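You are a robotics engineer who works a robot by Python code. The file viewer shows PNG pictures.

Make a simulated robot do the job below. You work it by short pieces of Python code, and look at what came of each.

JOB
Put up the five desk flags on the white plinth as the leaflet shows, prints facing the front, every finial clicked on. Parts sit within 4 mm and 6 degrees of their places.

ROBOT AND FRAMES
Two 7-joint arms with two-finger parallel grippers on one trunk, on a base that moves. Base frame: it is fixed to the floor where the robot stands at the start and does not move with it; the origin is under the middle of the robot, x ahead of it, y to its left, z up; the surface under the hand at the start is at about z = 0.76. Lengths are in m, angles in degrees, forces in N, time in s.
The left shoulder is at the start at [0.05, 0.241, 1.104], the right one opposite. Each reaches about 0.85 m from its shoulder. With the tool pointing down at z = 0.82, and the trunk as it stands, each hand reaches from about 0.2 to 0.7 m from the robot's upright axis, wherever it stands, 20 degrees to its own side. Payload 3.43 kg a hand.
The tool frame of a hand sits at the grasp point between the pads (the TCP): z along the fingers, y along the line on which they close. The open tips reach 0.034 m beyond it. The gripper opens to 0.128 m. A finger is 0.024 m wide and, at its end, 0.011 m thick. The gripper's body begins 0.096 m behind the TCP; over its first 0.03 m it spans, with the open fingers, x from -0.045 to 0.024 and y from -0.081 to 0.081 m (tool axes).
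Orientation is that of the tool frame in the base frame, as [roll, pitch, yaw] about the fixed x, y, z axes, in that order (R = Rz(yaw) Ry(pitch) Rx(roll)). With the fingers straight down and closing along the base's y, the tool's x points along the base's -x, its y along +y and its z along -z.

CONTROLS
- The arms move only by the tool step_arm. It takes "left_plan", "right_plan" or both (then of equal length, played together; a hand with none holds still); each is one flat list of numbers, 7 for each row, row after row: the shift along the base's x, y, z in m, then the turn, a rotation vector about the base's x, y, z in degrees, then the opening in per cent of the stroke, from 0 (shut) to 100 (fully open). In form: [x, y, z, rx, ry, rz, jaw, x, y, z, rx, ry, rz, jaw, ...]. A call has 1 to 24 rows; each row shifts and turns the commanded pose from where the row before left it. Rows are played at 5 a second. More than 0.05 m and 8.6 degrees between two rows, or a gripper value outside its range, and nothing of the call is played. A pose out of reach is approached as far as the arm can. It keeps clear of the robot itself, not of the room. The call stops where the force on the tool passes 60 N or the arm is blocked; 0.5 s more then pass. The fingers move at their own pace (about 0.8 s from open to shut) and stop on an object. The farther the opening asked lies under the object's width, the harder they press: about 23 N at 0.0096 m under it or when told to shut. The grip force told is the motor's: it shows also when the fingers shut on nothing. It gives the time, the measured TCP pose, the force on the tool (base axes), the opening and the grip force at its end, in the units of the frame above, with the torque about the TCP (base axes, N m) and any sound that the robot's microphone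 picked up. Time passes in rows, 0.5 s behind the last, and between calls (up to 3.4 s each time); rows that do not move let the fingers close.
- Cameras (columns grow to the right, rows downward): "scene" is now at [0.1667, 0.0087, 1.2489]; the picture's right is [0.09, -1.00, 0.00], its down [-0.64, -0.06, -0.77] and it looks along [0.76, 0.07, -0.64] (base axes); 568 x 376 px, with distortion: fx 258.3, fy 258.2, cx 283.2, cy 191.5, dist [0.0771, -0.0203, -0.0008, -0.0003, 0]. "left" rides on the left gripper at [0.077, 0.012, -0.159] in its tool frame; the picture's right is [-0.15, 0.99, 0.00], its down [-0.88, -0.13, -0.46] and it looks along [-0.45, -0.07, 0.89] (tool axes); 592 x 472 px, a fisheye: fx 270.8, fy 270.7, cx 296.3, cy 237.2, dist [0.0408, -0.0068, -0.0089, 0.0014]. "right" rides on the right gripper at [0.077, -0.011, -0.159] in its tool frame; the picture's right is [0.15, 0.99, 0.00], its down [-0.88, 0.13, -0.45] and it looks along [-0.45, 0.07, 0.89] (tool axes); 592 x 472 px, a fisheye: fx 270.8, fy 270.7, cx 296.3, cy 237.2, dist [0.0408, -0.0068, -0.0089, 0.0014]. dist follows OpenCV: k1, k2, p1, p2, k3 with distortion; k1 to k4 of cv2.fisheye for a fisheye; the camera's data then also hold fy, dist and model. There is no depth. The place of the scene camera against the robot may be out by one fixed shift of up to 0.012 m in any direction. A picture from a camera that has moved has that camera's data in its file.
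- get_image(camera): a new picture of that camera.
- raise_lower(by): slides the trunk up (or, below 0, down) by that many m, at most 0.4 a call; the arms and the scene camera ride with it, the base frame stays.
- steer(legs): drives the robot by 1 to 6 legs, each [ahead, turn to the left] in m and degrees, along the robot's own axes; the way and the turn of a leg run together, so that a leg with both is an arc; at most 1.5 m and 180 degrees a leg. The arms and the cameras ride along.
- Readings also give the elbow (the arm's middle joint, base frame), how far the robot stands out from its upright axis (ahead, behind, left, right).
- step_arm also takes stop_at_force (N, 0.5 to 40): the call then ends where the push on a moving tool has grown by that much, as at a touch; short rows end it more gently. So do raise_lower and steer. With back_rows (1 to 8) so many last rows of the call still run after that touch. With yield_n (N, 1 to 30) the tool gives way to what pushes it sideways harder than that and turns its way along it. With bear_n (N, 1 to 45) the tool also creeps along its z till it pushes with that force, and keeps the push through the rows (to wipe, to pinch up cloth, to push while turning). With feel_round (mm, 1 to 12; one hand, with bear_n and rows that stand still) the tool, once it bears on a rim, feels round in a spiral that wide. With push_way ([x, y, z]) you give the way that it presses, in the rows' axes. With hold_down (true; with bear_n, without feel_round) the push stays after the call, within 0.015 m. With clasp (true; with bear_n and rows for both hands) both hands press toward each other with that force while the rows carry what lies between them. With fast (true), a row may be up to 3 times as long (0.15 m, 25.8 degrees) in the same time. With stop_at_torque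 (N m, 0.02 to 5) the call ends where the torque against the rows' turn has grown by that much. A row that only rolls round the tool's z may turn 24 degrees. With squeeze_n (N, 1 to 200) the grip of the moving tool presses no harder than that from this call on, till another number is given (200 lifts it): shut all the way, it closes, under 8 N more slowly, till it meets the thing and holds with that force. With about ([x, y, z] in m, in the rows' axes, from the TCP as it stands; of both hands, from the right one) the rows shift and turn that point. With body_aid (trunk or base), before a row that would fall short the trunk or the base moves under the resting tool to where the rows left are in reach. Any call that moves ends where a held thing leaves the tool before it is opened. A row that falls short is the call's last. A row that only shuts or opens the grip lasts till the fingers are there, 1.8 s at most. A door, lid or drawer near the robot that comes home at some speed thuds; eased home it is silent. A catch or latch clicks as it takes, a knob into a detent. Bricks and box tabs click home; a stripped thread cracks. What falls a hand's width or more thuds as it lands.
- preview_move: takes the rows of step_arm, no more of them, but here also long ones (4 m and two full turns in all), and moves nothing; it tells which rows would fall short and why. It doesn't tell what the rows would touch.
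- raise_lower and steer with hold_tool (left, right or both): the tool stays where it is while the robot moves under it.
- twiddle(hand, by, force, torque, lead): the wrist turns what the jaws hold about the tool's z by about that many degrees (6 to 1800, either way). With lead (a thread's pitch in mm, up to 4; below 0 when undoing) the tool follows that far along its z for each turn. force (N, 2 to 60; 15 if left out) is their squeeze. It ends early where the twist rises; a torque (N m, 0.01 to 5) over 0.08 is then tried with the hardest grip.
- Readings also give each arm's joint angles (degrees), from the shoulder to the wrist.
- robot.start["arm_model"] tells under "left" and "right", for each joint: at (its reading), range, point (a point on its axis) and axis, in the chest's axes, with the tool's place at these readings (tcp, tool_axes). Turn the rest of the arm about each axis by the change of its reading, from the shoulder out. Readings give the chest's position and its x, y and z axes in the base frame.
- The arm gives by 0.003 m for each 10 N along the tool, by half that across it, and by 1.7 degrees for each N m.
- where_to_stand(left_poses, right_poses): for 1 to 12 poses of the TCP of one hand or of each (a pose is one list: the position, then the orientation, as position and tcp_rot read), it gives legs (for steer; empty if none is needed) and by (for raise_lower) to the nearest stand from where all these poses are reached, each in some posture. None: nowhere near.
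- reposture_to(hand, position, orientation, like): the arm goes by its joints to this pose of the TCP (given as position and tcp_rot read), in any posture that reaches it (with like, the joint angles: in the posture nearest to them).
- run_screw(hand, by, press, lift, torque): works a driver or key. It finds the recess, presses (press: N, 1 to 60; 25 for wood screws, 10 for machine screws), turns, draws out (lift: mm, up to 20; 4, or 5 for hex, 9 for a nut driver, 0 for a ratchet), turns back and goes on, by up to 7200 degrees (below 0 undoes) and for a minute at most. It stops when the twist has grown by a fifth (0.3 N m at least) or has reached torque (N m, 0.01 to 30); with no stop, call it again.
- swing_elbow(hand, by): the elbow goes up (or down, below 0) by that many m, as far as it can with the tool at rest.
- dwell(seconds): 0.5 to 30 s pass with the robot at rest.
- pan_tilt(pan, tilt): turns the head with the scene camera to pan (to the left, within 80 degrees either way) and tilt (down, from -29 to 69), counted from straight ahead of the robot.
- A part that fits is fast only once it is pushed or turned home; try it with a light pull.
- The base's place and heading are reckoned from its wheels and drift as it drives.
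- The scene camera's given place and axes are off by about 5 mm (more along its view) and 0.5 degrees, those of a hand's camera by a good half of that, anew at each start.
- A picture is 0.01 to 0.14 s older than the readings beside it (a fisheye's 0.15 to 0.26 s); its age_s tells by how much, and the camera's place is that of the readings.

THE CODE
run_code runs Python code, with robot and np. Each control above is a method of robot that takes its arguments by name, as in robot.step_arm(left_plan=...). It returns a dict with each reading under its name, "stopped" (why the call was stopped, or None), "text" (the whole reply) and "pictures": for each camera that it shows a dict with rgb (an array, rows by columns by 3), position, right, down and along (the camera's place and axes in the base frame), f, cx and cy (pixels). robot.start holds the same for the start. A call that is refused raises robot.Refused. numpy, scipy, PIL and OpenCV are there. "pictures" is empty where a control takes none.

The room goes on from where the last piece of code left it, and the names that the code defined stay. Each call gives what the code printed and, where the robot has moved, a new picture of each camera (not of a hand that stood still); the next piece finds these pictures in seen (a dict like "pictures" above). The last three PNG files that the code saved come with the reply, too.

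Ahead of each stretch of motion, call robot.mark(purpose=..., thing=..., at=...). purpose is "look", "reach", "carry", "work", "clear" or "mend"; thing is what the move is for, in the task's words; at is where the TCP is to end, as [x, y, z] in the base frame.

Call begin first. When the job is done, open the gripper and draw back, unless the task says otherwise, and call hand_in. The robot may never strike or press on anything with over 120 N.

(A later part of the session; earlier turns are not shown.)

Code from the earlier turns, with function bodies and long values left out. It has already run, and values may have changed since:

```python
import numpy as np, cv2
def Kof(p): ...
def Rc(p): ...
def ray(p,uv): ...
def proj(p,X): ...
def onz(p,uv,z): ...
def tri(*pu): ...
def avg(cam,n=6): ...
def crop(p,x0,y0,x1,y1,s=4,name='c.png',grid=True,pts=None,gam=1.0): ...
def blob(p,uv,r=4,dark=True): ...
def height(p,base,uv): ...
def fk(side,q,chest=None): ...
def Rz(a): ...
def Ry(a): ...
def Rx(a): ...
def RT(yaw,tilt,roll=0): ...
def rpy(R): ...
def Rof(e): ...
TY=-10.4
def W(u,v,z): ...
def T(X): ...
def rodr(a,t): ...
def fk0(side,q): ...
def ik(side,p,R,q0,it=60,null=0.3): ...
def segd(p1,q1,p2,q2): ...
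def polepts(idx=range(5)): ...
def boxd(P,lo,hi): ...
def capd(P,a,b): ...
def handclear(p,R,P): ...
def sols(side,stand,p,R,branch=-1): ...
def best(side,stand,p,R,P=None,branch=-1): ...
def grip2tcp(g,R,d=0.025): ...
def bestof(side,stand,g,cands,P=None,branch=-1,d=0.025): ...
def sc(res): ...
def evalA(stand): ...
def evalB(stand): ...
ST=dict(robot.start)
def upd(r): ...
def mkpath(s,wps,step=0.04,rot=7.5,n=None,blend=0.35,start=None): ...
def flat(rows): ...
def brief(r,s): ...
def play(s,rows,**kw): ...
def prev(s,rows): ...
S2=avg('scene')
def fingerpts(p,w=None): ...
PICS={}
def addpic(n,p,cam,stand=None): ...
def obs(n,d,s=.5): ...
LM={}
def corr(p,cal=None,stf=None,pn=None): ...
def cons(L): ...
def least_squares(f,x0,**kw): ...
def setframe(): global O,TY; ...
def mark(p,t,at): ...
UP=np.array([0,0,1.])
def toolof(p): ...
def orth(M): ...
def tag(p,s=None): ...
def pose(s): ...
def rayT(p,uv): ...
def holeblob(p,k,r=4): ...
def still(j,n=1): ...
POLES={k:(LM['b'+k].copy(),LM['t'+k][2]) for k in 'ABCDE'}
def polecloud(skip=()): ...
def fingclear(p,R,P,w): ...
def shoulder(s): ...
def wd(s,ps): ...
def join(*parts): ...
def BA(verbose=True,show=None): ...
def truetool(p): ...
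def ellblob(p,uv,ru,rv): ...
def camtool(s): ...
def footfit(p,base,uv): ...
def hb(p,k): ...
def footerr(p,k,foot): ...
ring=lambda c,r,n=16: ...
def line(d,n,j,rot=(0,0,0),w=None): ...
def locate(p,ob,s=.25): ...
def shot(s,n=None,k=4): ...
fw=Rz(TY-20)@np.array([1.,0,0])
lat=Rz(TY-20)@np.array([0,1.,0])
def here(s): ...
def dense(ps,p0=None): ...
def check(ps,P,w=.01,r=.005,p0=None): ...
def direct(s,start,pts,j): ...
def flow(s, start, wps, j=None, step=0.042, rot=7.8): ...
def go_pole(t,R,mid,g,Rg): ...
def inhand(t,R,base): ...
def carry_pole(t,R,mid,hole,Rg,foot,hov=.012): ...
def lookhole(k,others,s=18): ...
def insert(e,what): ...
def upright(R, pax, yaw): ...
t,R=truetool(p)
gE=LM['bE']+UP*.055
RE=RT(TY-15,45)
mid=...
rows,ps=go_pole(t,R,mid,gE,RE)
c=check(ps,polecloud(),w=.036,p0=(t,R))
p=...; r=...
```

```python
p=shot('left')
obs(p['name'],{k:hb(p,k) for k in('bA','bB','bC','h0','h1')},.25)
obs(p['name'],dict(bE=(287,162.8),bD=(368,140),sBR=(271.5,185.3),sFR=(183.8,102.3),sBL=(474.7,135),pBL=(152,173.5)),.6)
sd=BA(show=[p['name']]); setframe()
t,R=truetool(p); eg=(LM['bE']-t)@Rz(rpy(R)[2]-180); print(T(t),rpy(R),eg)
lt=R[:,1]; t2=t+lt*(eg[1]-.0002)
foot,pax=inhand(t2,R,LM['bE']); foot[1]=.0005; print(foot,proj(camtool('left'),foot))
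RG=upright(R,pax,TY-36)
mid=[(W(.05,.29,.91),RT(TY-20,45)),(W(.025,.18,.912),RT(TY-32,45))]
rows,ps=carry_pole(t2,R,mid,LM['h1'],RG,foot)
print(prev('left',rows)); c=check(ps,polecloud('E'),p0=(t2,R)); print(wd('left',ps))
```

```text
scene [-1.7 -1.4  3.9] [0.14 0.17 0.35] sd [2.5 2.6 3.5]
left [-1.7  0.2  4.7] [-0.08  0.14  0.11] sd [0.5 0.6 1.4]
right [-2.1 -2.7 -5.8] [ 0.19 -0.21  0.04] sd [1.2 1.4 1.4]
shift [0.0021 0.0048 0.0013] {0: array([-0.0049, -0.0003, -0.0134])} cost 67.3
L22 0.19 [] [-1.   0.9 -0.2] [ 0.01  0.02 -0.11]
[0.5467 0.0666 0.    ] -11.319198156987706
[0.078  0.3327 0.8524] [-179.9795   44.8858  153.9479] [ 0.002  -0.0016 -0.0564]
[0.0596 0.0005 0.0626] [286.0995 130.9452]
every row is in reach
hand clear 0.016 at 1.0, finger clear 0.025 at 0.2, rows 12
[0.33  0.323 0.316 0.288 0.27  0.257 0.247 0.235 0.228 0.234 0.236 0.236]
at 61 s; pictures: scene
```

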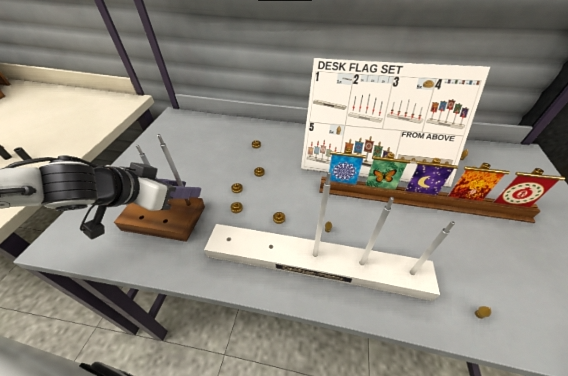

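```python
RG=upright(R,pax,TY-44)
mid=[(W(.05,.29,.91),RT(TY-21,45)),(W(.028,.18,.908),RT(TY-37,45))]
t2=t+lt*(eg[1]+.0002)
rows,ps=carry_pole(t2,R,mid,LM['h1'],RG,foot)
print(prev('left',rows)); c=check(ps,polecloud('E'),p0=(t2,R)); print(wd('left',ps))
assert c>.01
mark('reach','medium pole',t2); r=play('left',np.r_[line(t2-t,1,20),still(0)])
assert .007<ST['left_grip_width']<.011 and np.linalg.norm(ST['left_ft_force'])<4
mark('carry','medium pole',ps[-1][0]); r=play('left',rows)
p,e,t,R=lookhole('h1',('h1','h0'))
```

```text
every row is in reach
hand clear 0.016 at 1.0, finger clear 0.025 at 0.2, rows 12
[0.33  0.323 0.316 0.29  0.276 0.267 0.26  0.249 0.24  0.246 0.248 0.248]
left stop: None T [0.0792 0.3301 0.8508] rpy [179.7, 45.0, 153.7] F [-0.3, 0.5, -0.3] M [0.01, -0.02, 0.0] w 0.0088 23.2 q [85.1, 96.6, -117.8, 120.5, 28.4, -27.2, 60.1] el [-0.294  0.531  1.166] cz 1.1725
   > left joints allow a turn about the tool's z of: [240.0, -120.0]
left stop: None T [0.0002 0.1    0.8924] rpy [179.8, 45.2, 124.5] F [0.5, -0.4, -0.6] M [0.0, -0.02, 0.0] w 0.0088 23.0 q [81.6, 76.1, -110.4, 139.3, 26.9, -41.5, 58.8] el [-0.188  0.491  1.152] cz 1.1752
   > left joints allow a turn about the tool's z of: [250.0, -120.0]
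res [[-0.53, -0.2], [0.29, 0.29]] pn [ 0.8 -0.4 -0.6] [ 0.1  -0.02 -0.26]
tool [-0.0009  0.0992  0.8942] [179.8438  45.1435 124.4681] hole-foot (fw,lat,z) mm [ -1.1  -0.7 -11.7] lean [-0.25  0.14]
at 64 s; pictures: scene, left, a.png
```

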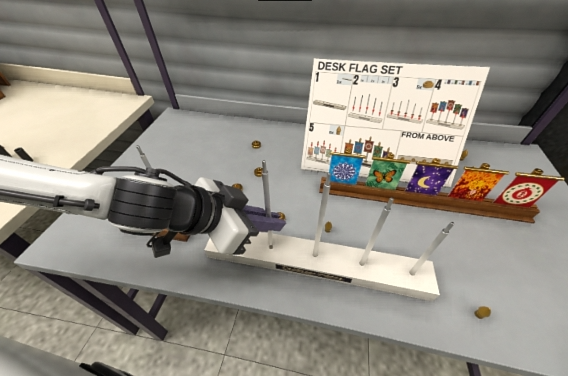

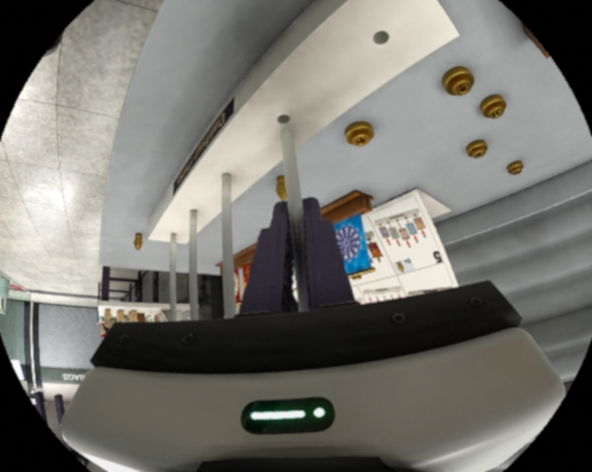

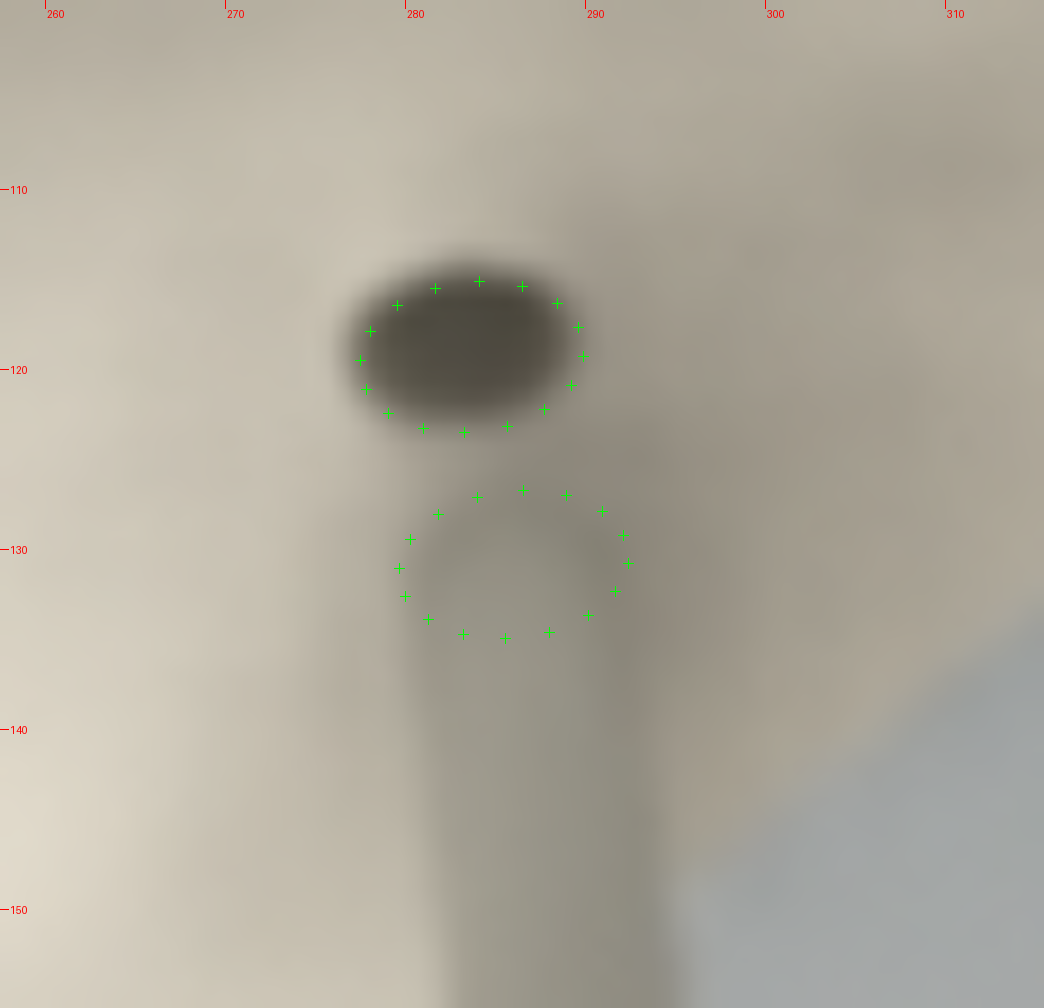

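```python
def hb(p,k,X=None):
    q=corr(p); X=LM[k] if X is None else X; uv=proj(q,X); a=np.asarray(p['rgb'],np.float32).mean(2)
    off=proj(q,ring(X,.0052,24))-uv
    from scipy.ndimage import map_coordinates
    ss=np.linspace(.4,1.7,27)
    for it in range(4):
        pts=[];ok=[]
        for o in off:
            P_=uv+ss[:,None]*o; v=map_coordinates(a,[P_[:,1],P_[:,0]],order=1); lo,hi=v[:3].mean(),v[-5:].mean()
            if hi-lo<12: continue
            j=np.argmax(v>(lo+hi)/2); s=np.interp((lo+hi)/2,v[j-1:j+1],ss[j-1:j+1]) if j>0 else ss[0]
            pts.append(s*o);ok.append(o)
        pts=np.array(pts);ok=np.array(ok); M=np.linalg.lstsq(np.c_[np.cos(np.arange(24)*np.pi/12),np.sin(np.arange(24)*np.pi/12)],off,rcond=None)[0]
        n=pts@np.linalg.inv(M); c=np.linalg.lstsq(np.c_[2*n,np.ones(len(n))],(n**2).sum(1),rcond=None)[0]
        uv=uv+c[:2]@M
    return uv
print(hb(p,'h1'),hb(p,'h0'))
p,e,t,R=lookhole('h1',('h1','h0'))
F=t+R@foot; e=onz(corr(p),hb(p,'h1'),LM['h1'][2])-F; f1=Rz(rpy(R)[2]-180); print(e@f1*1000)
r=insert(e-f1[:,0]*.0004,'medium pole')
p,e,t,R=lookhole('h1',('h0',))
```

```text
[283.1175 118.6874] [380.7154  37.1193]
res [[-0.01, 0.25], [0.0, -0.06]] pn [ 1.  -0.5 -0.7] [-0.02 -0.05 -0.08]
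tool [-0.0003  0.0993  0.8944] [179.9162  45.2535 124.6948] hole-foot (fw,lat,z) mm [ -1.5  -1.1 -11.9] lean [-0.27  0.26]
[ -1.818   -1.0821 -11.8748]
left stop: stopped in row 7 (left hand): the force on the tool changed by as much as was asked; the commanded pose now lies on the row's line, as far along as the tool got T [-0.0044  0.0986  0.882 ] rpy [179.9, 45.2, 124.6] F [-0.9, 0.2, 0.5] M [-0.04, 0.0, 0.01] w 0.0088 23.1 q [78.6, 75.4, -110.3, 138.6, 22.8, -41.1, 61.1] el [-0.185  0.492  1.147] cz 1.175
   > left joints allow a turn about the tool's z of: [250.0, -120.0]
   > stopped in row 7 (left hand): the force on the tool changed by as much as was asked; the commanded pose now lies on the row's line, as far along as the tool got
res [[0.08, -0.01]] pn [0.5 1.  0.2] [ 0.07 -0.02 -0.08]
tool [-0.004   0.0984  0.8822] [179.8648  45.2183 124.6186] hole-foot (fw,lat,z) mm [0.5 2.  0.3] lean [-0.28  0.21]
at 66 s; pictures: scene, left, a.png
```

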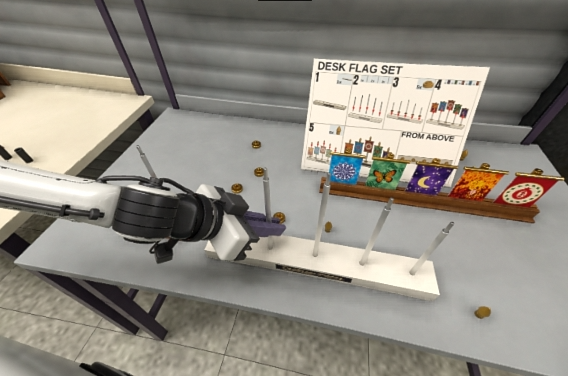

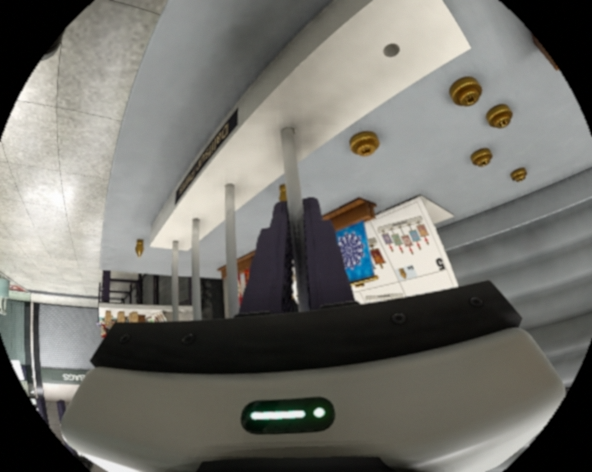

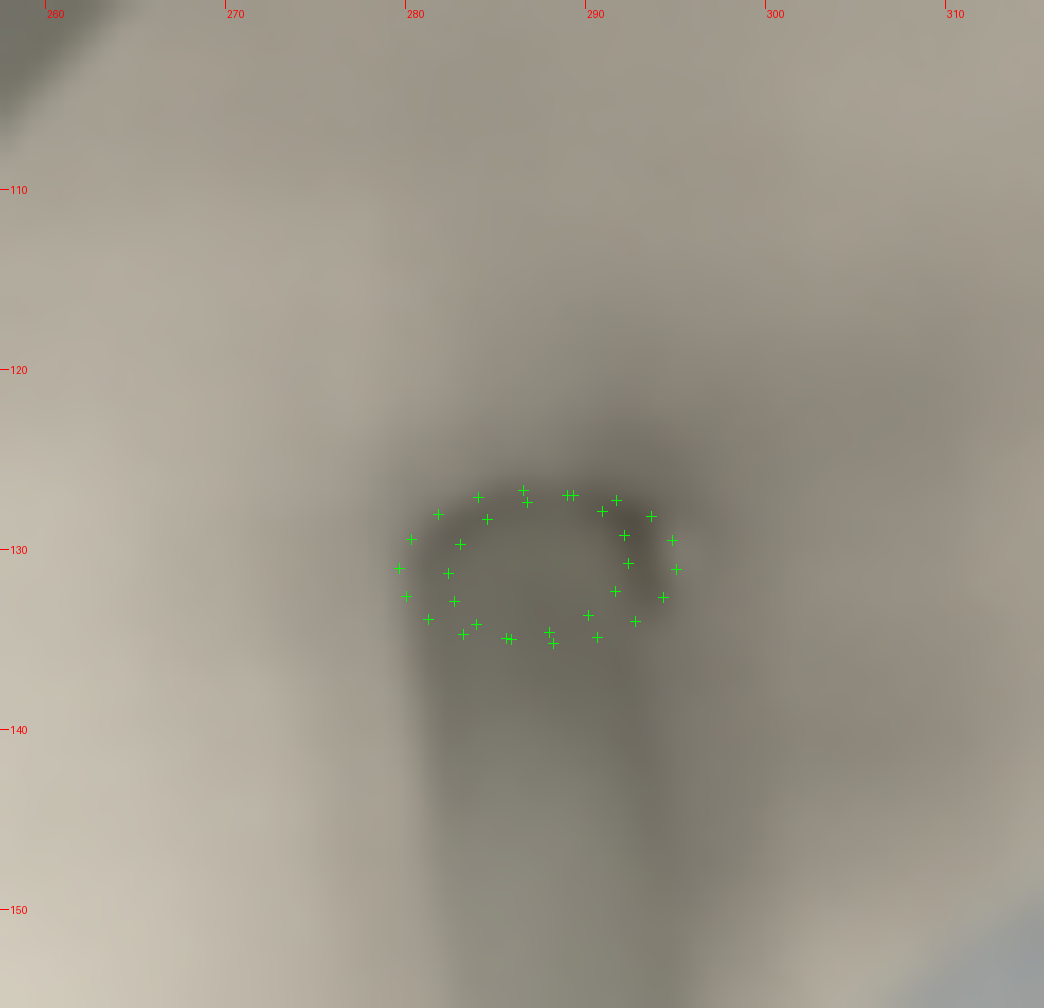

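```python
f1=Rz(rpy(R)[2]-180)
rows=np.r_[line(f1[:,1]*.0017+UP*.0003,1,0),still(0),line(-UP*.034,7,0,w=[2,3,5,6,6,6,6])]
mark('work','medium pole into the plinth',t-UP*.03)
r=play('left',rows,stop_at_force=6)
p,e,t,R=lookhole('h1',('h0',))
```

```text
left stop: stopped in row 5 (left hand): the force on the tool changed by as much as was asked; the commanded pose now lies on the row's line, as far along as the tool got T [-0.0044  0.1001  0.8814] rpy [179.9, 45.2, 124.5] F [0.4, -0.1, 0.6] M [0.02, -0.01, -0.02] w 0.0088 23.4 q [78.5, 75.6, -110.1, 138.4, 23.2, -40.8, 60.6] el [-0.186  0.493  1.148] cz 1.1751
   > left joints allow a turn about the tool's z of: [250.0, -120.0]
   > stopped in row 5 (left hand): the force on the tool changed by as much as was asked; the commanded pose now lies on the row's line, as far along as the tool got
res [[0.13, 0.06]] pn [0.5 1.3 0. ] [ 0.07 -0.09 -0.11]
tool [-0.0031  0.0997  0.8823] [179.8353  45.1771 124.4612] hole-foot (fw,lat,z) mm [0.8 0.4 0.2] lean [-0.27  0.17]
at 68 s; pictures: scene, a.png
```

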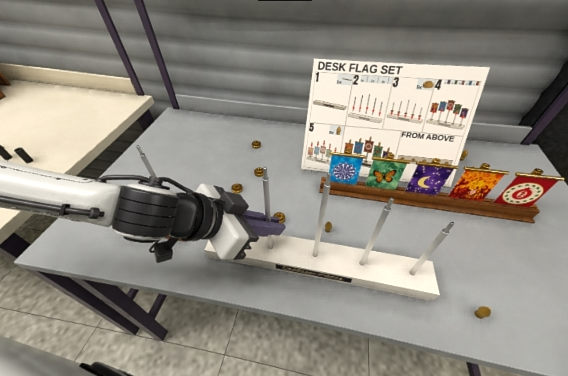

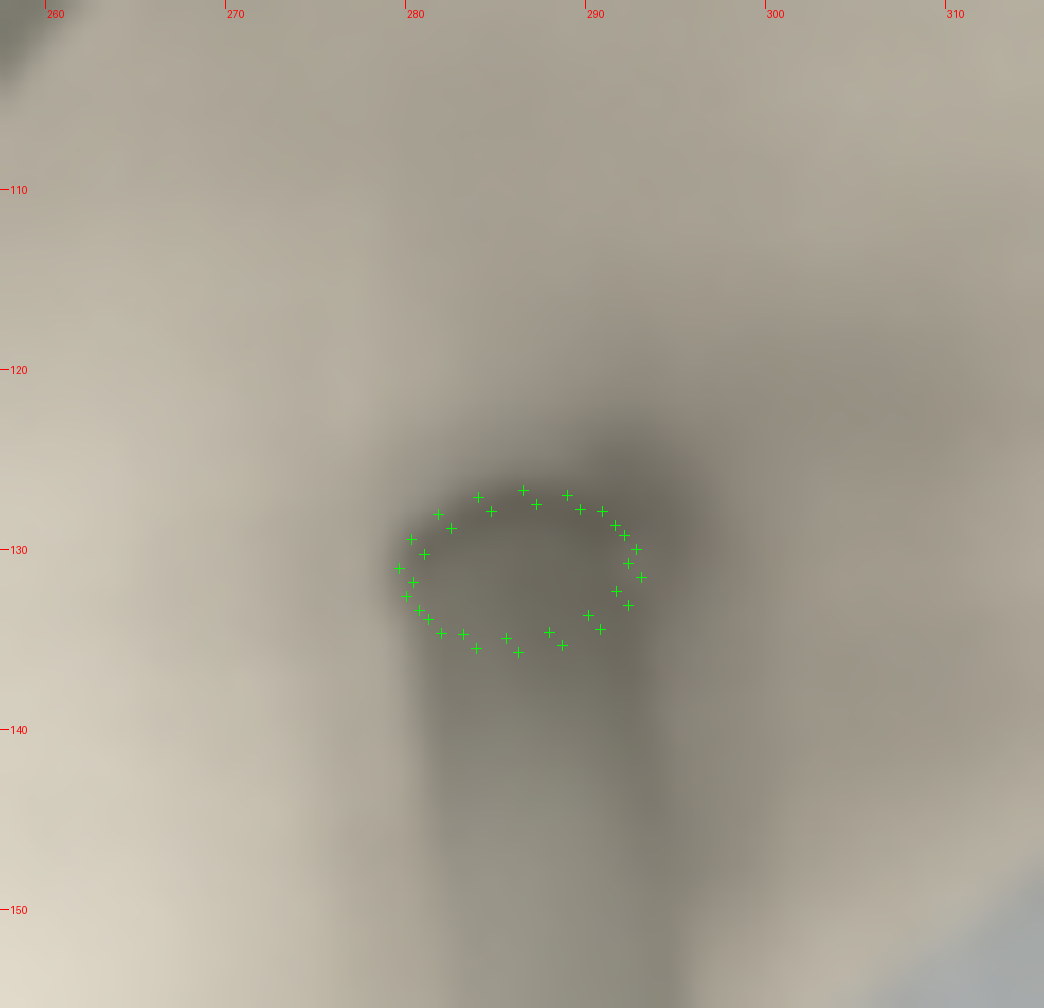

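```python
mark('work','medium pole into the plinth',t-UP*.03)
r=play('left',line(f1[:,0]*.0012+f1[:,1]*.0002+UP*.0002,1,0))
r=play('left',still(0,2),bear_n=8,feel_round=2.5,push_way=[0,0,-1])
p,e,t,R=lookhole('h1',('h0',))
```

```text
left stop: None T [-0.0017  0.0994  0.8816] rpy [179.9, 45.2, 124.6] F [-0.9, -0.3, 2.6] M [0.04, 0.04, 0.01] w 0.0088 22.6 q [78.6, 75.5, -110.0, 138.2, 23.5, -40.6, 60.4] el [-0.189  0.495  1.149] cz 1.1752
   > left joints allow a turn about the tool's z of: [250.0, -120.0]
left stop: stopped in row 2 (left hand): it sank and bears again, or is held from two sides; the commanded pose is now the measured one T [-0.0013  0.0947  0.8514] rpy [177.6, 46.5, 122.2] F [0.8, 0.4, 0.2] M [0.02, -0.03, 0.0] w 0.0088 22.8 q [70.0, 72.9, -108.4, 135.1, 11.4, -39.5, 65.9] el [-0.18   0.49   1.127] cz 1.175
   > left joints allow a turn about the tool's z of: [260.0, -120.0]
   > the left tool went since the first touch: [-0.0005, -0.0031, -0.0304]
   > stopped in row 2 (left hand): it sank and bears again, or is held from two sides; the commanded pose is now the measured one
res [[0.12, -0.07]] pn [1.1 0.3 0.2] [ 0.05 -0.07 -0.06]
tool [-0.0019  0.0962  0.8512] [177.6307  46.4541 122.2479] hole-foot (fw,lat,z) mm [-4.4 -0.3 31.2] lean [-2.25  0.4 ]
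at 78 s; pictures: scene, left, a.png
```

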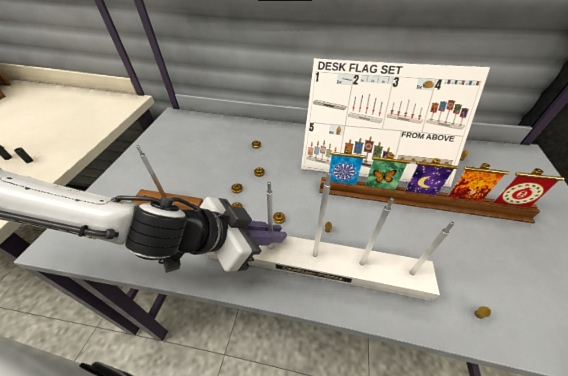

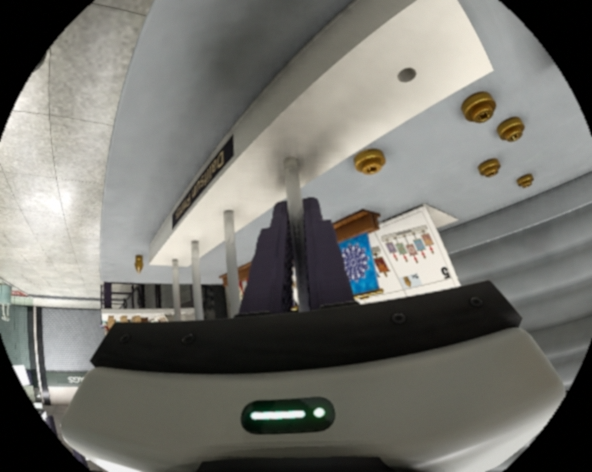

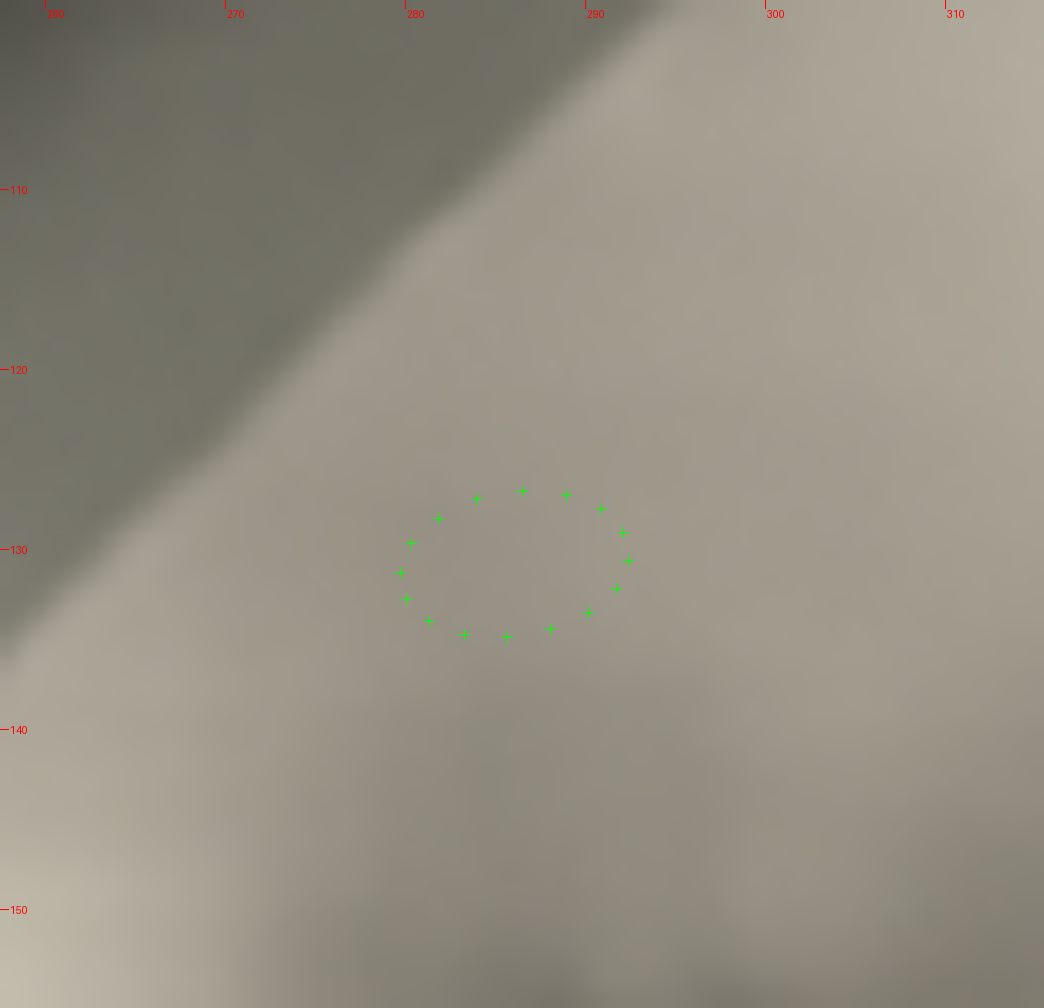

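```python
POLES['E']=(LM['h1'].copy(),1.0035)
gD=LM['bD']+UP*.055; RE=RT(TY-32,45)
mid=[(W(-.03,.20,.865),RT(TY-42,45)),(W(0,.36,.882),RT(TY-34,45))]
rows,ps=go_pole(t,R,mid,gD,RE)
print(prev('left',rows)); c=check(ps,polecloud(),w=.036,p0=(t,R)); print(wd('left',ps))
if c>.007 and wd('left',ps).min()>.23:
    mark('clear','medium pole',ps[1][0]); r=play('left',still(28))
    mark('reach','short pole',gD); r=play('left',rows)
    p=shot('left'); 
    crop(p,50,50,420,280,4,'a.png',pts=proj(corr(p),[LM[k] for k in LM]+[LM['bD']+UP*z for z in(.02,.04,.06,.08,.1)]),gam=.8)
    Sx=avg('scene',4);tag(Sx,'scene');addpic('S30',Sx,'scene')
    crop(Sx,190,160,470,310,5,'b.png',pts=proj(corr(Sx),[LM[k] for k in LM]+[[b[0],b[1],z] for b,z in POLES.values()]))
```

```text
every row is in reach
hand clear 0.030 at 13.8, finger clear 0.010 at 0.0, rows 14
[0.258 0.238 0.244 0.254 0.268 0.285 0.305 0.328 0.358 0.389 0.4   0.407 0.411 0.411]
left stop: None T [-0.0014  0.0947  0.8515] rpy [177.6, 46.5, 122.2] F [0.0, 0.4, 0.0] M [0.0, 0.01, 0.02] w 0.0358 0.1 q [70.0, 72.9, -108.4, 135.1, 11.4, -39.5, 66.0] el [-0.18   0.49   1.127] cz 1.1751
   > left joints allow a turn about the tool's z of: [260.0, -120.0]
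left stop: None T [0.0811 0.3924 0.8522] rpy [-179.8, 45.1, 136.8] F [-0.4, 0.0, -0.5] M [0.01, 0.0, -0.01] w 0.0358 0.1 q [-12.2, 108.9, -39.4, 102.7, 42.0, 14.5, 48.3] el [-0.242  0.507  1.259] cz 1.1752
   > left joints allow a turn about the tool's z of: [300.0, -150.0]
at 82 s; pictures: scene, left, a.png, b.png
```

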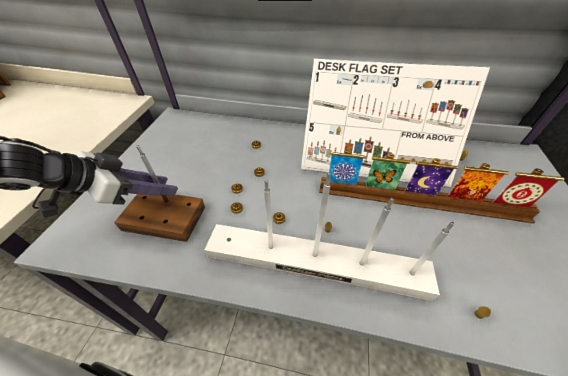

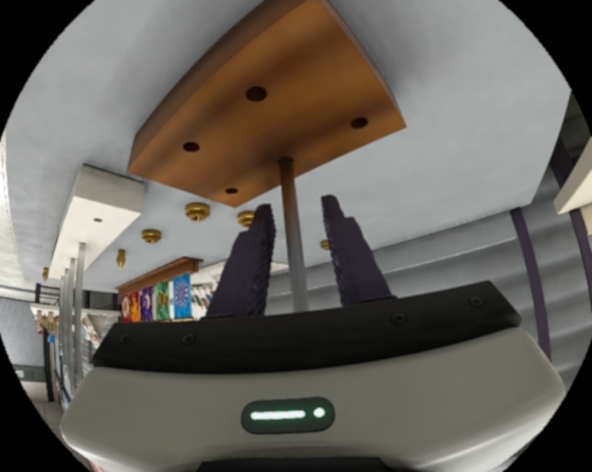

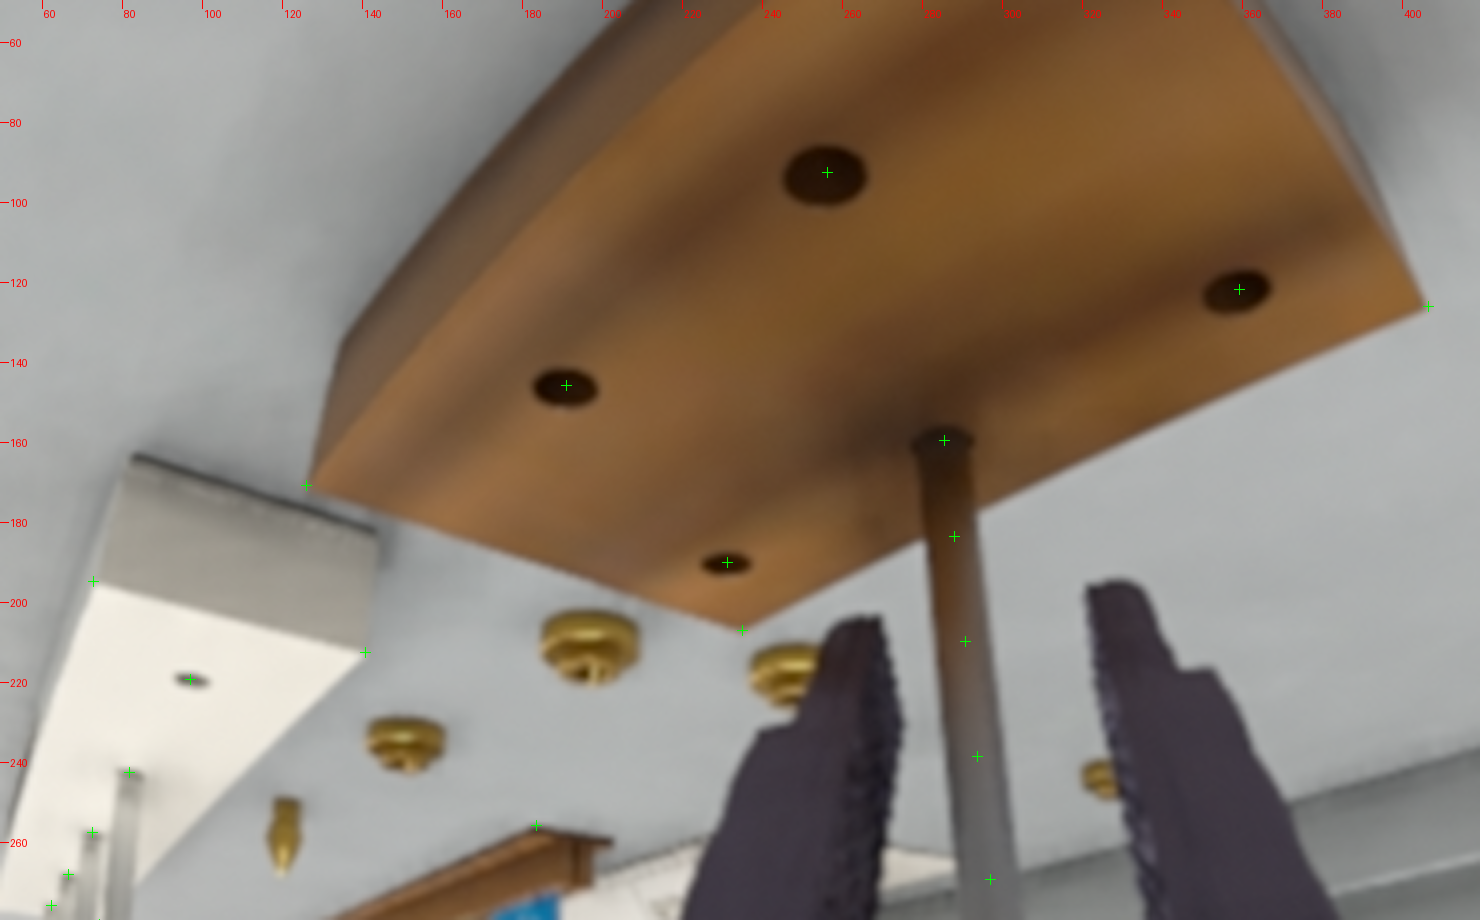

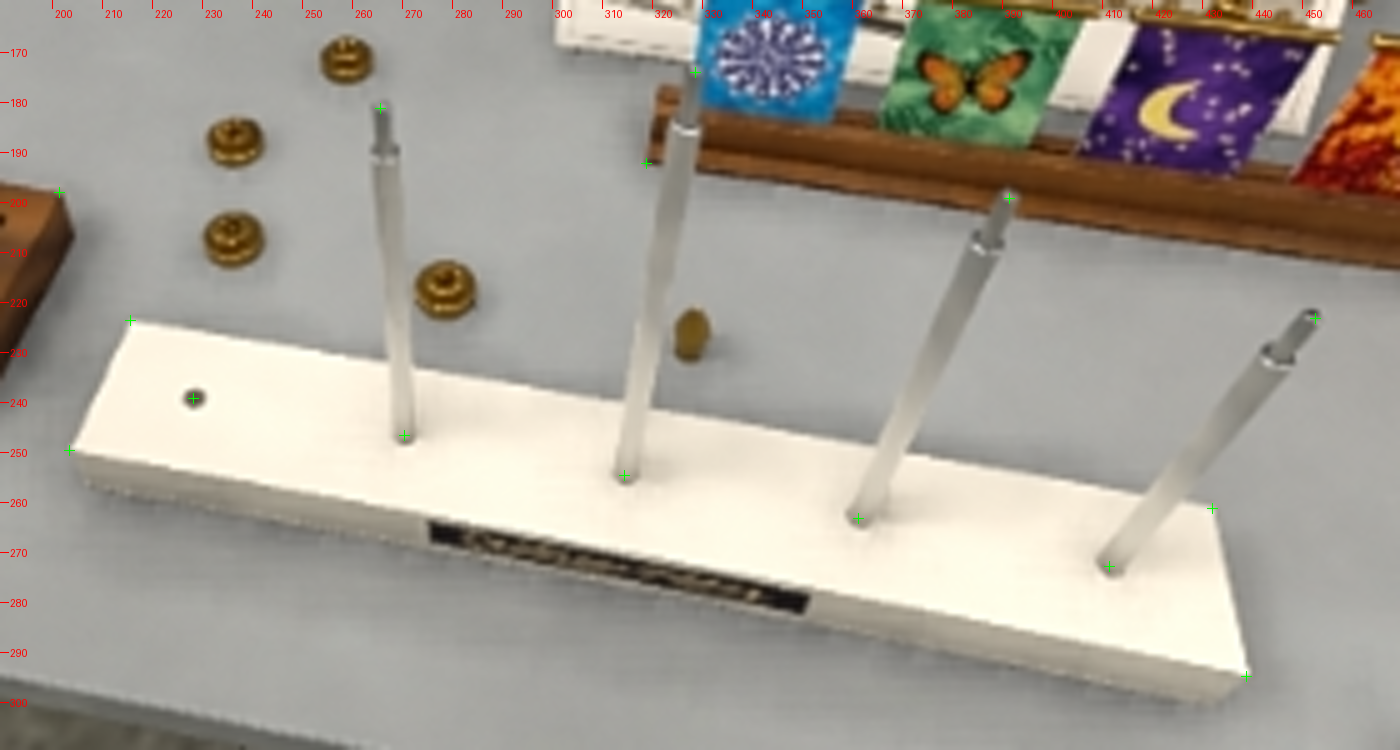

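```python
p=shot('left')
obs(p['name'],{k:hb(p,k) for k in('bA','bB','bC','bE','h0')},.25)
obs(p['name'],dict(bD=(285,160),sBR=(235.2,207),sFR=(126,171.3),sBL=(406.3,126.2),pBL=(140.8,213),pFL=(73,195.7)),.6)
sd=BA(show=[p['name']]); setframe()
t,R=truetool(p); eg=(LM['bD']-t)@Rz(rpy(R)[2]-180); print(T(t),rpy(R),eg)
lt=R[:,1]; t2=t+lt*(eg[1]+.0002)
foot,pax=inhand(t2,R,LM['bD']); foot[1]=.0005; print(foot,proj(camtool('left'),foot))
RG=upright(R,pax,TY-40)
mid=[(W(.05,.33,.91),RT(TY-34,45))]
rows,ps=carry_pole(t2,R,mid,LM['h0'],RG,foot,hov=.006)
tx=prev('left',rows);print(tx); c=check(ps,polecloud('D'),p0=(t2,R)); print(wd('left',ps))
assert c>.01 and 'every' in tx and abs(eg[1])<.003
mark('reach','short pole',t2); r=play('left',np.r_[line(t2-t,1,20),still(0)])
assert .007<ST['left_grip_width']<.011 and np.linalg.norm(ST['left_ft_force'])<4
mark('carry','short pole',ps[-1][0]); r=play('left',rows)
p=shot('left'); t,R=p['tp'],p['tR']
crop(p,258,100,316,156,18,'a.png',pts=proj(corr(p),ring(LM['h0'],.005)+ring(t+R@foot,.005)),gam=1.0)
```

```text
scene [-2.  -1.5  4. ] [0.13 0.16 0.35] sd [2.4 2.6 3.5]
left [-1.5  0.4  3.7] [-0.04  0.11  0.11] sd [0.5 0.6 0.9]
right [-2.2 -2.9 -6.3] [ 0.22 -0.22  0.03] sd [1.1 1.3 1.3]
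shift [0.0015 0.0046 0.0018] {0: array([-0.005 ,  0.0002, -0.0132])} cost 77.3
L29 0.17 [] [-0.3  0.3 -0.1] [-0.04 -0.02 -0.05]
[0.5459 0.0672 0.    ] -11.312908110695806
[0.082  0.3923 0.8531] [-179.5504   45.1691  137.1942] [-0.0011 -0.0027 -0.0566]
[0.0622 0.0005 0.0603] [285.4438 128.2954]
every row is in reach
hand clear 0.094 at 9.0, finger clear 0.060 at 10.0, rows 12
[0.406 0.4   0.394 0.364 0.336 0.312 0.289 0.269 0.25  0.256 0.258 0.258]
left stop: None T [0.0807 0.3892 0.8517] rpy [-179.7, 45.1, 136.8] F [-0.1, 0.2, 0.3] M [-0.01, -0.03, 0.0] w 0.0089 23.3 q [-11.4, 108.5, -39.8, 103.4, 42.2, 13.7, 47.7] el [-0.247  0.507  1.254] cz 1.1752
   > left joints allow a turn about the tool's z of: [300.0, -150.0]
left stop: None T [-0.0023  0.1929  0.8857] rpy [179.6, 45.2, 128.0] F [-0.3, 0.4, -0.1] M [0.02, -0.01, -0.02] w 0.0089 23.1 q [24.5, 96.5, -58.9, 138.1, 28.2, -25.3, 51.8] el [-0.269  0.525  1.196] cz 1.1752
   > left joints allow a turn about the tool's z of: [330.0, -120.0]
at 86 s; pictures: scene, left, a.png
```

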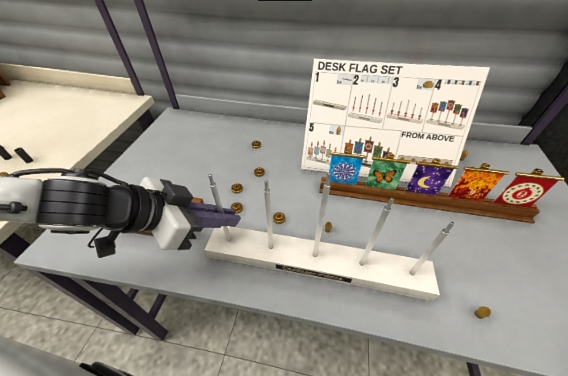

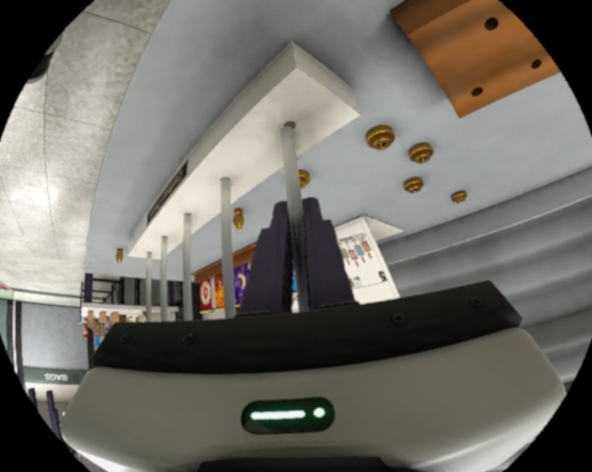

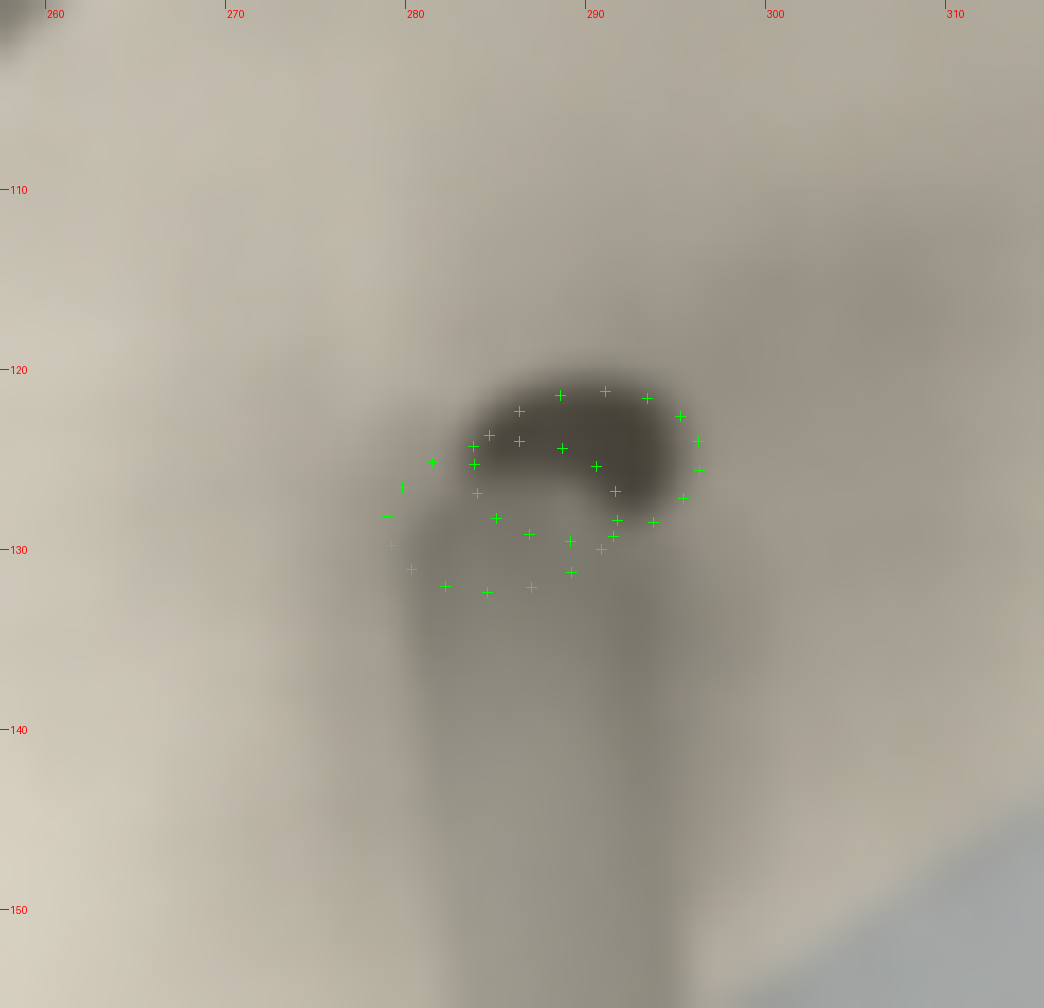

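```python
q=corr(p); f1=Rz(rpy(R)[2]-180)
hgt=(ST['left_position'][2]+p['tp'][2])/2-.8822
e=onz(q,(289.3,124.6),LM['h0'][2])-onz(q,(286,129.8),LM['h0'][2]+hgt); print(hgt,e@f1*1000)
mark('carry','short pole',t+e)
r=play('left',np.r_[line(e+UP*.002,1,0),still(0)])
p=shot('left'); t,R=p['tp'],p['tR']
crop(p,258,100,316,156,18,'a.png',pts=proj(corr(p),ring(LM['h0'],.005)),gam=1.0)
```

```text
0.004166451846520203 [-0.8001  3.1155 -4.1665]
left stop: None T [-0.0015  0.196   0.8838] rpy [179.6, 45.3, 128.2] F [0.7, -0.5, -1.4] M [0.03, -0.04, 0.04] w 0.0089 22.9 q [24.3, 96.7, -58.9, 137.3, 28.5, -24.4, 51.3] el [-0.269  0.525  1.196] cz 1.1752
   > left joints allow a turn about the tool's z of: [330.0, -120.0]
at 86 s; pictures: scene, a.png
```

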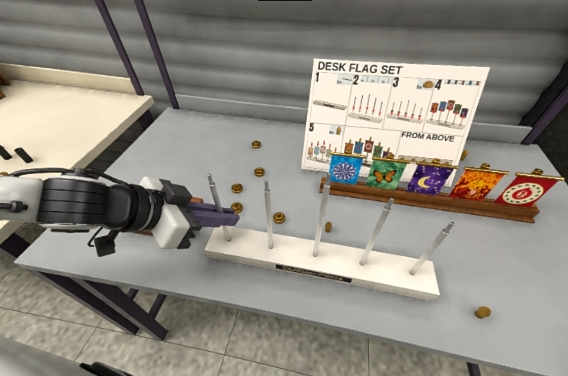

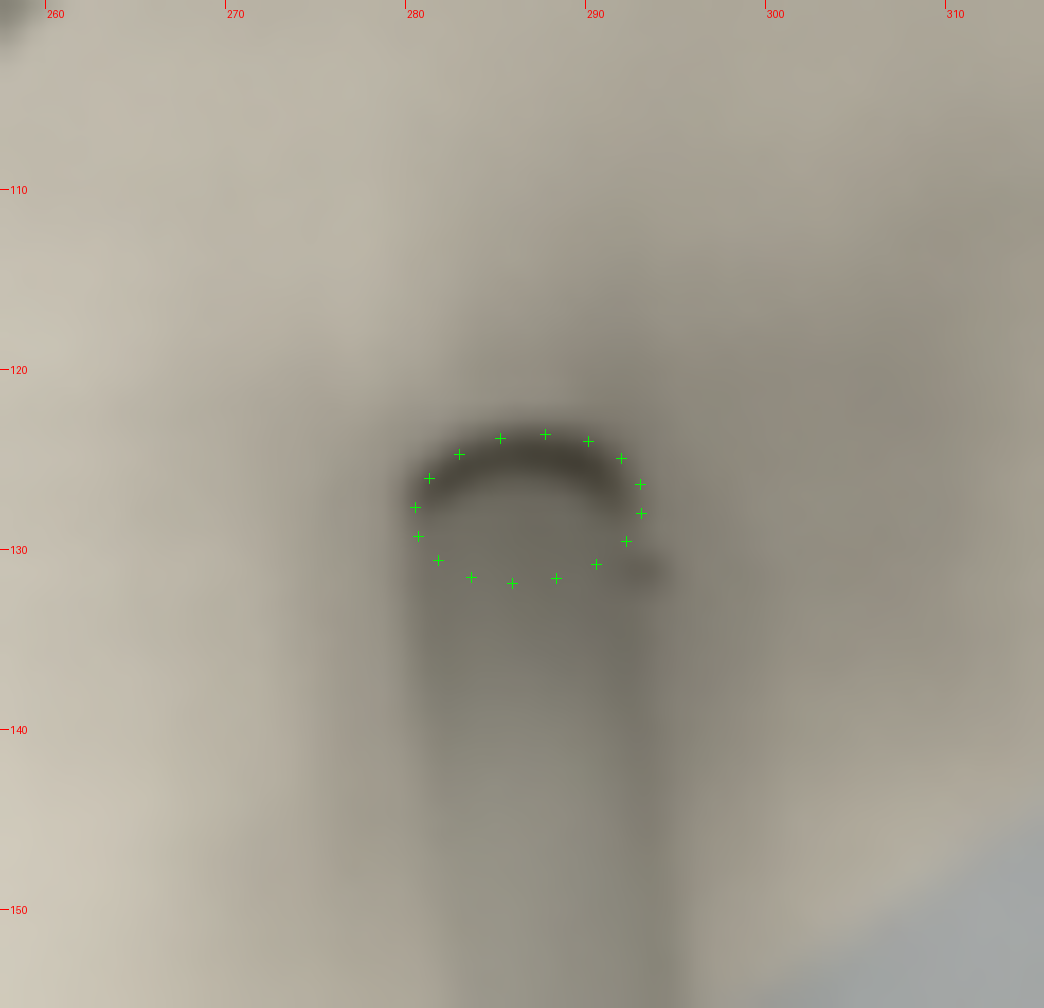

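```python
mark('work','short pole into the plinth',t-UP*.032)
rows=line(-UP*.036,8,0,w=[2,2,4,5,6,6,6,5]); rows[0,:3]+=f1[:,1]*.0003
r=play('left',rows,stop_at_force=6)
p=shot('left'); t,R=p['tp'],p['tR']
crop(p,258,100,316,176,14,'a.png',pts=proj(corr(p),ring(LM['h0'],.005)),gam=1.0)
```

```text
left stop: stopped in row 8 (left hand): the force on the tool changed by as much as was asked; the commanded pose now lies on the row's line, as far along as the tool got T [0.002  0.1951 0.8513] rpy [179.7, 45.2, 128.3] F [-0.2, -1.5, 1.6] M [-0.06, 0.04, -0.01] w 0.0089 23.0 q [22.7, 92.1, -62.3, 133.5, 19.4, -23.8, 55.8] el [-0.265  0.526  1.172] cz 1.1751
   > left joints allow a turn about the tool's z of: [230.0, -110.0]
   > stopped in row 8 (left hand): the force on the tool changed by as much as was asked; the commanded pose now lies on the row's line, as far along as the tool got
at 89 s; pictures: scene, left, a.png
```

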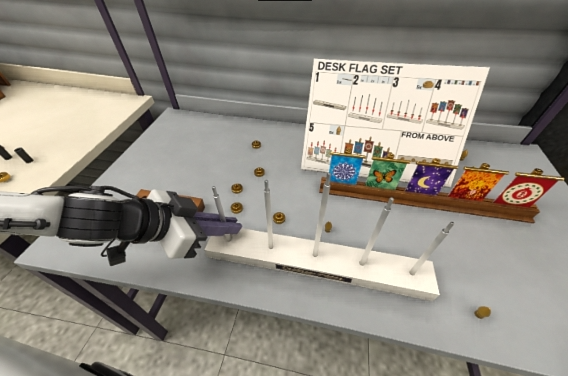

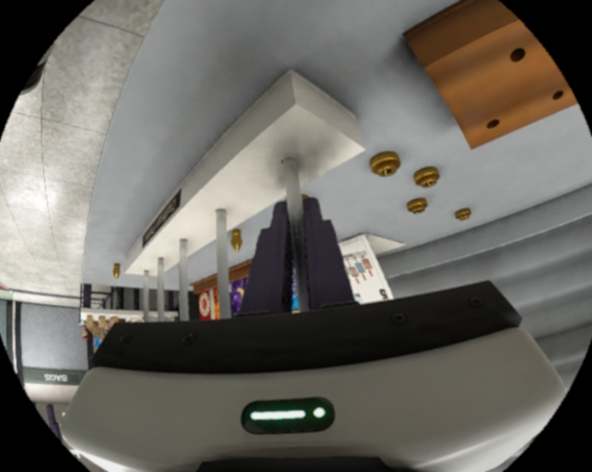

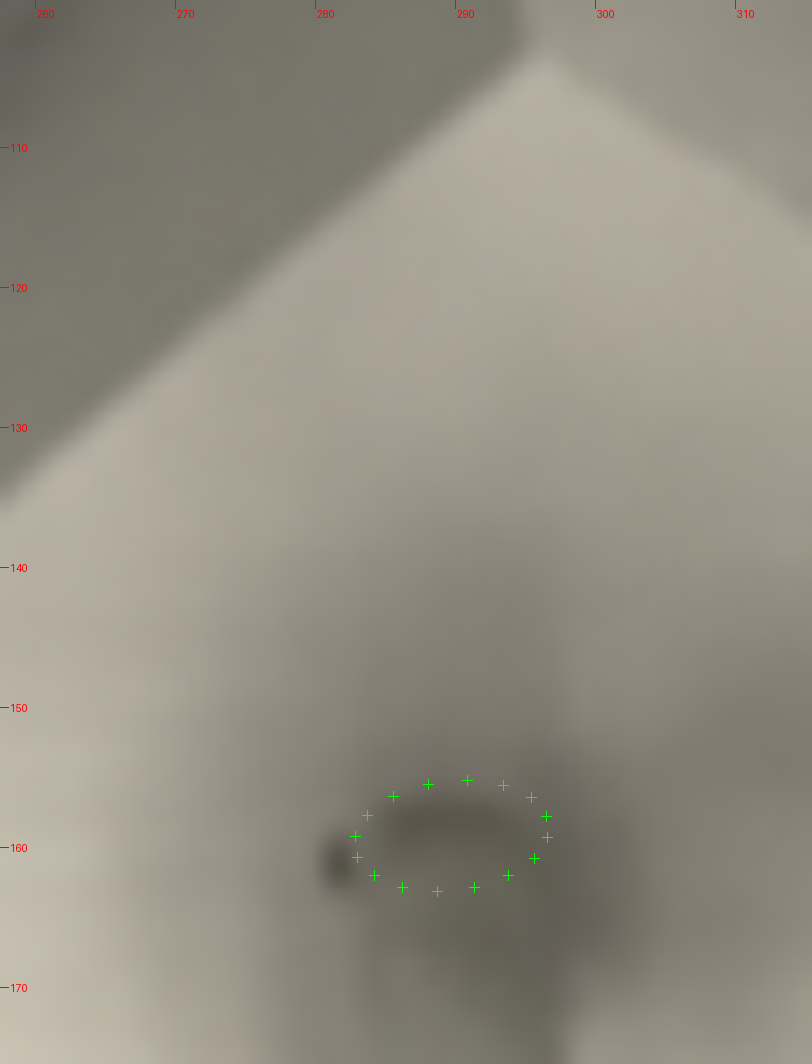

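```python
POLES['D']=(LM['h0'].copy(),.9695); LAST=p
print([ (n,PICS[n]['cam']) for n in PICS])
c0=[np.r_[tri((corr(S2),a),(corr(PICS['L29']),b))[0]] for a,b in [((253.8,125.7),(325,244)),((257,153.2),(262,232)),((233,169.7),(248,218)),((232.2,189.3),(197,211)),((278,199.6),(151,235))]]
c0=[onz(corr(S2),a,.768) for a in [(253.8,125.7),(257,153.2),(233,169.7),(232.2,189.3),(278,199.6)]]
print([T(x) for x in c0])
crop(PICS['L22'],170,165,230,210,18,'a.png')
crop(LAST,360,140,480,230,10,'b.png',pts=proj(corr(LAST),c0))
crop(PICS['L24'],430,50,540,190,9,'c.png',pts=proj(corr(PICS['L24']),c0))
```

```text
[('S0', 'scene'), ('R0', 'right'), ('L0', 'left'), ('S2', 'scene'), ('L2', 'left'), ('R2', 'right'), ('R1', 'right'), ('L1', 'left'), ('L3', 'left'), ('L4', 'left'), ('L5', 'left'), ('L6', 'left'), ('L7', 'left'), ('L8', 'left'), ('S8', 'scene'), ('R9', 'right'), ('L10', 'left'), ('L11', 'left'), ('L12', 'left'), ('L13', 'left'), ('L14', 'left'), ('L15', 'left'), ('L16', 'left'), ('L17', 'left'), ('L18', 'left'), ('L19', 'left'), ('L20', 'left'), ('L21', 'left'), ('L22', 'left'), ('L23', 'left'), ('L24', 'left'), ('L25', 'left'), ('L26', 'left'), ('L27', 'left'), ('L28', 'left'), ('S30', 'scene'), ('L29', 'left'), ('L30', 'left'), ('L31', 'left'), ('L32', 'left')]
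[array([0.3854, 0.2413, 0.768 ]), array([0.2575, 0.1963, 0.768 ]), array([0.1796, 0.2403, 0.768 ]), array([0.1122, 0.2195, 0.768 ]), array([0.1016, 0.1024, 0.768 ])]
at 89 s; pictures: a.png, b.png, c.png
```

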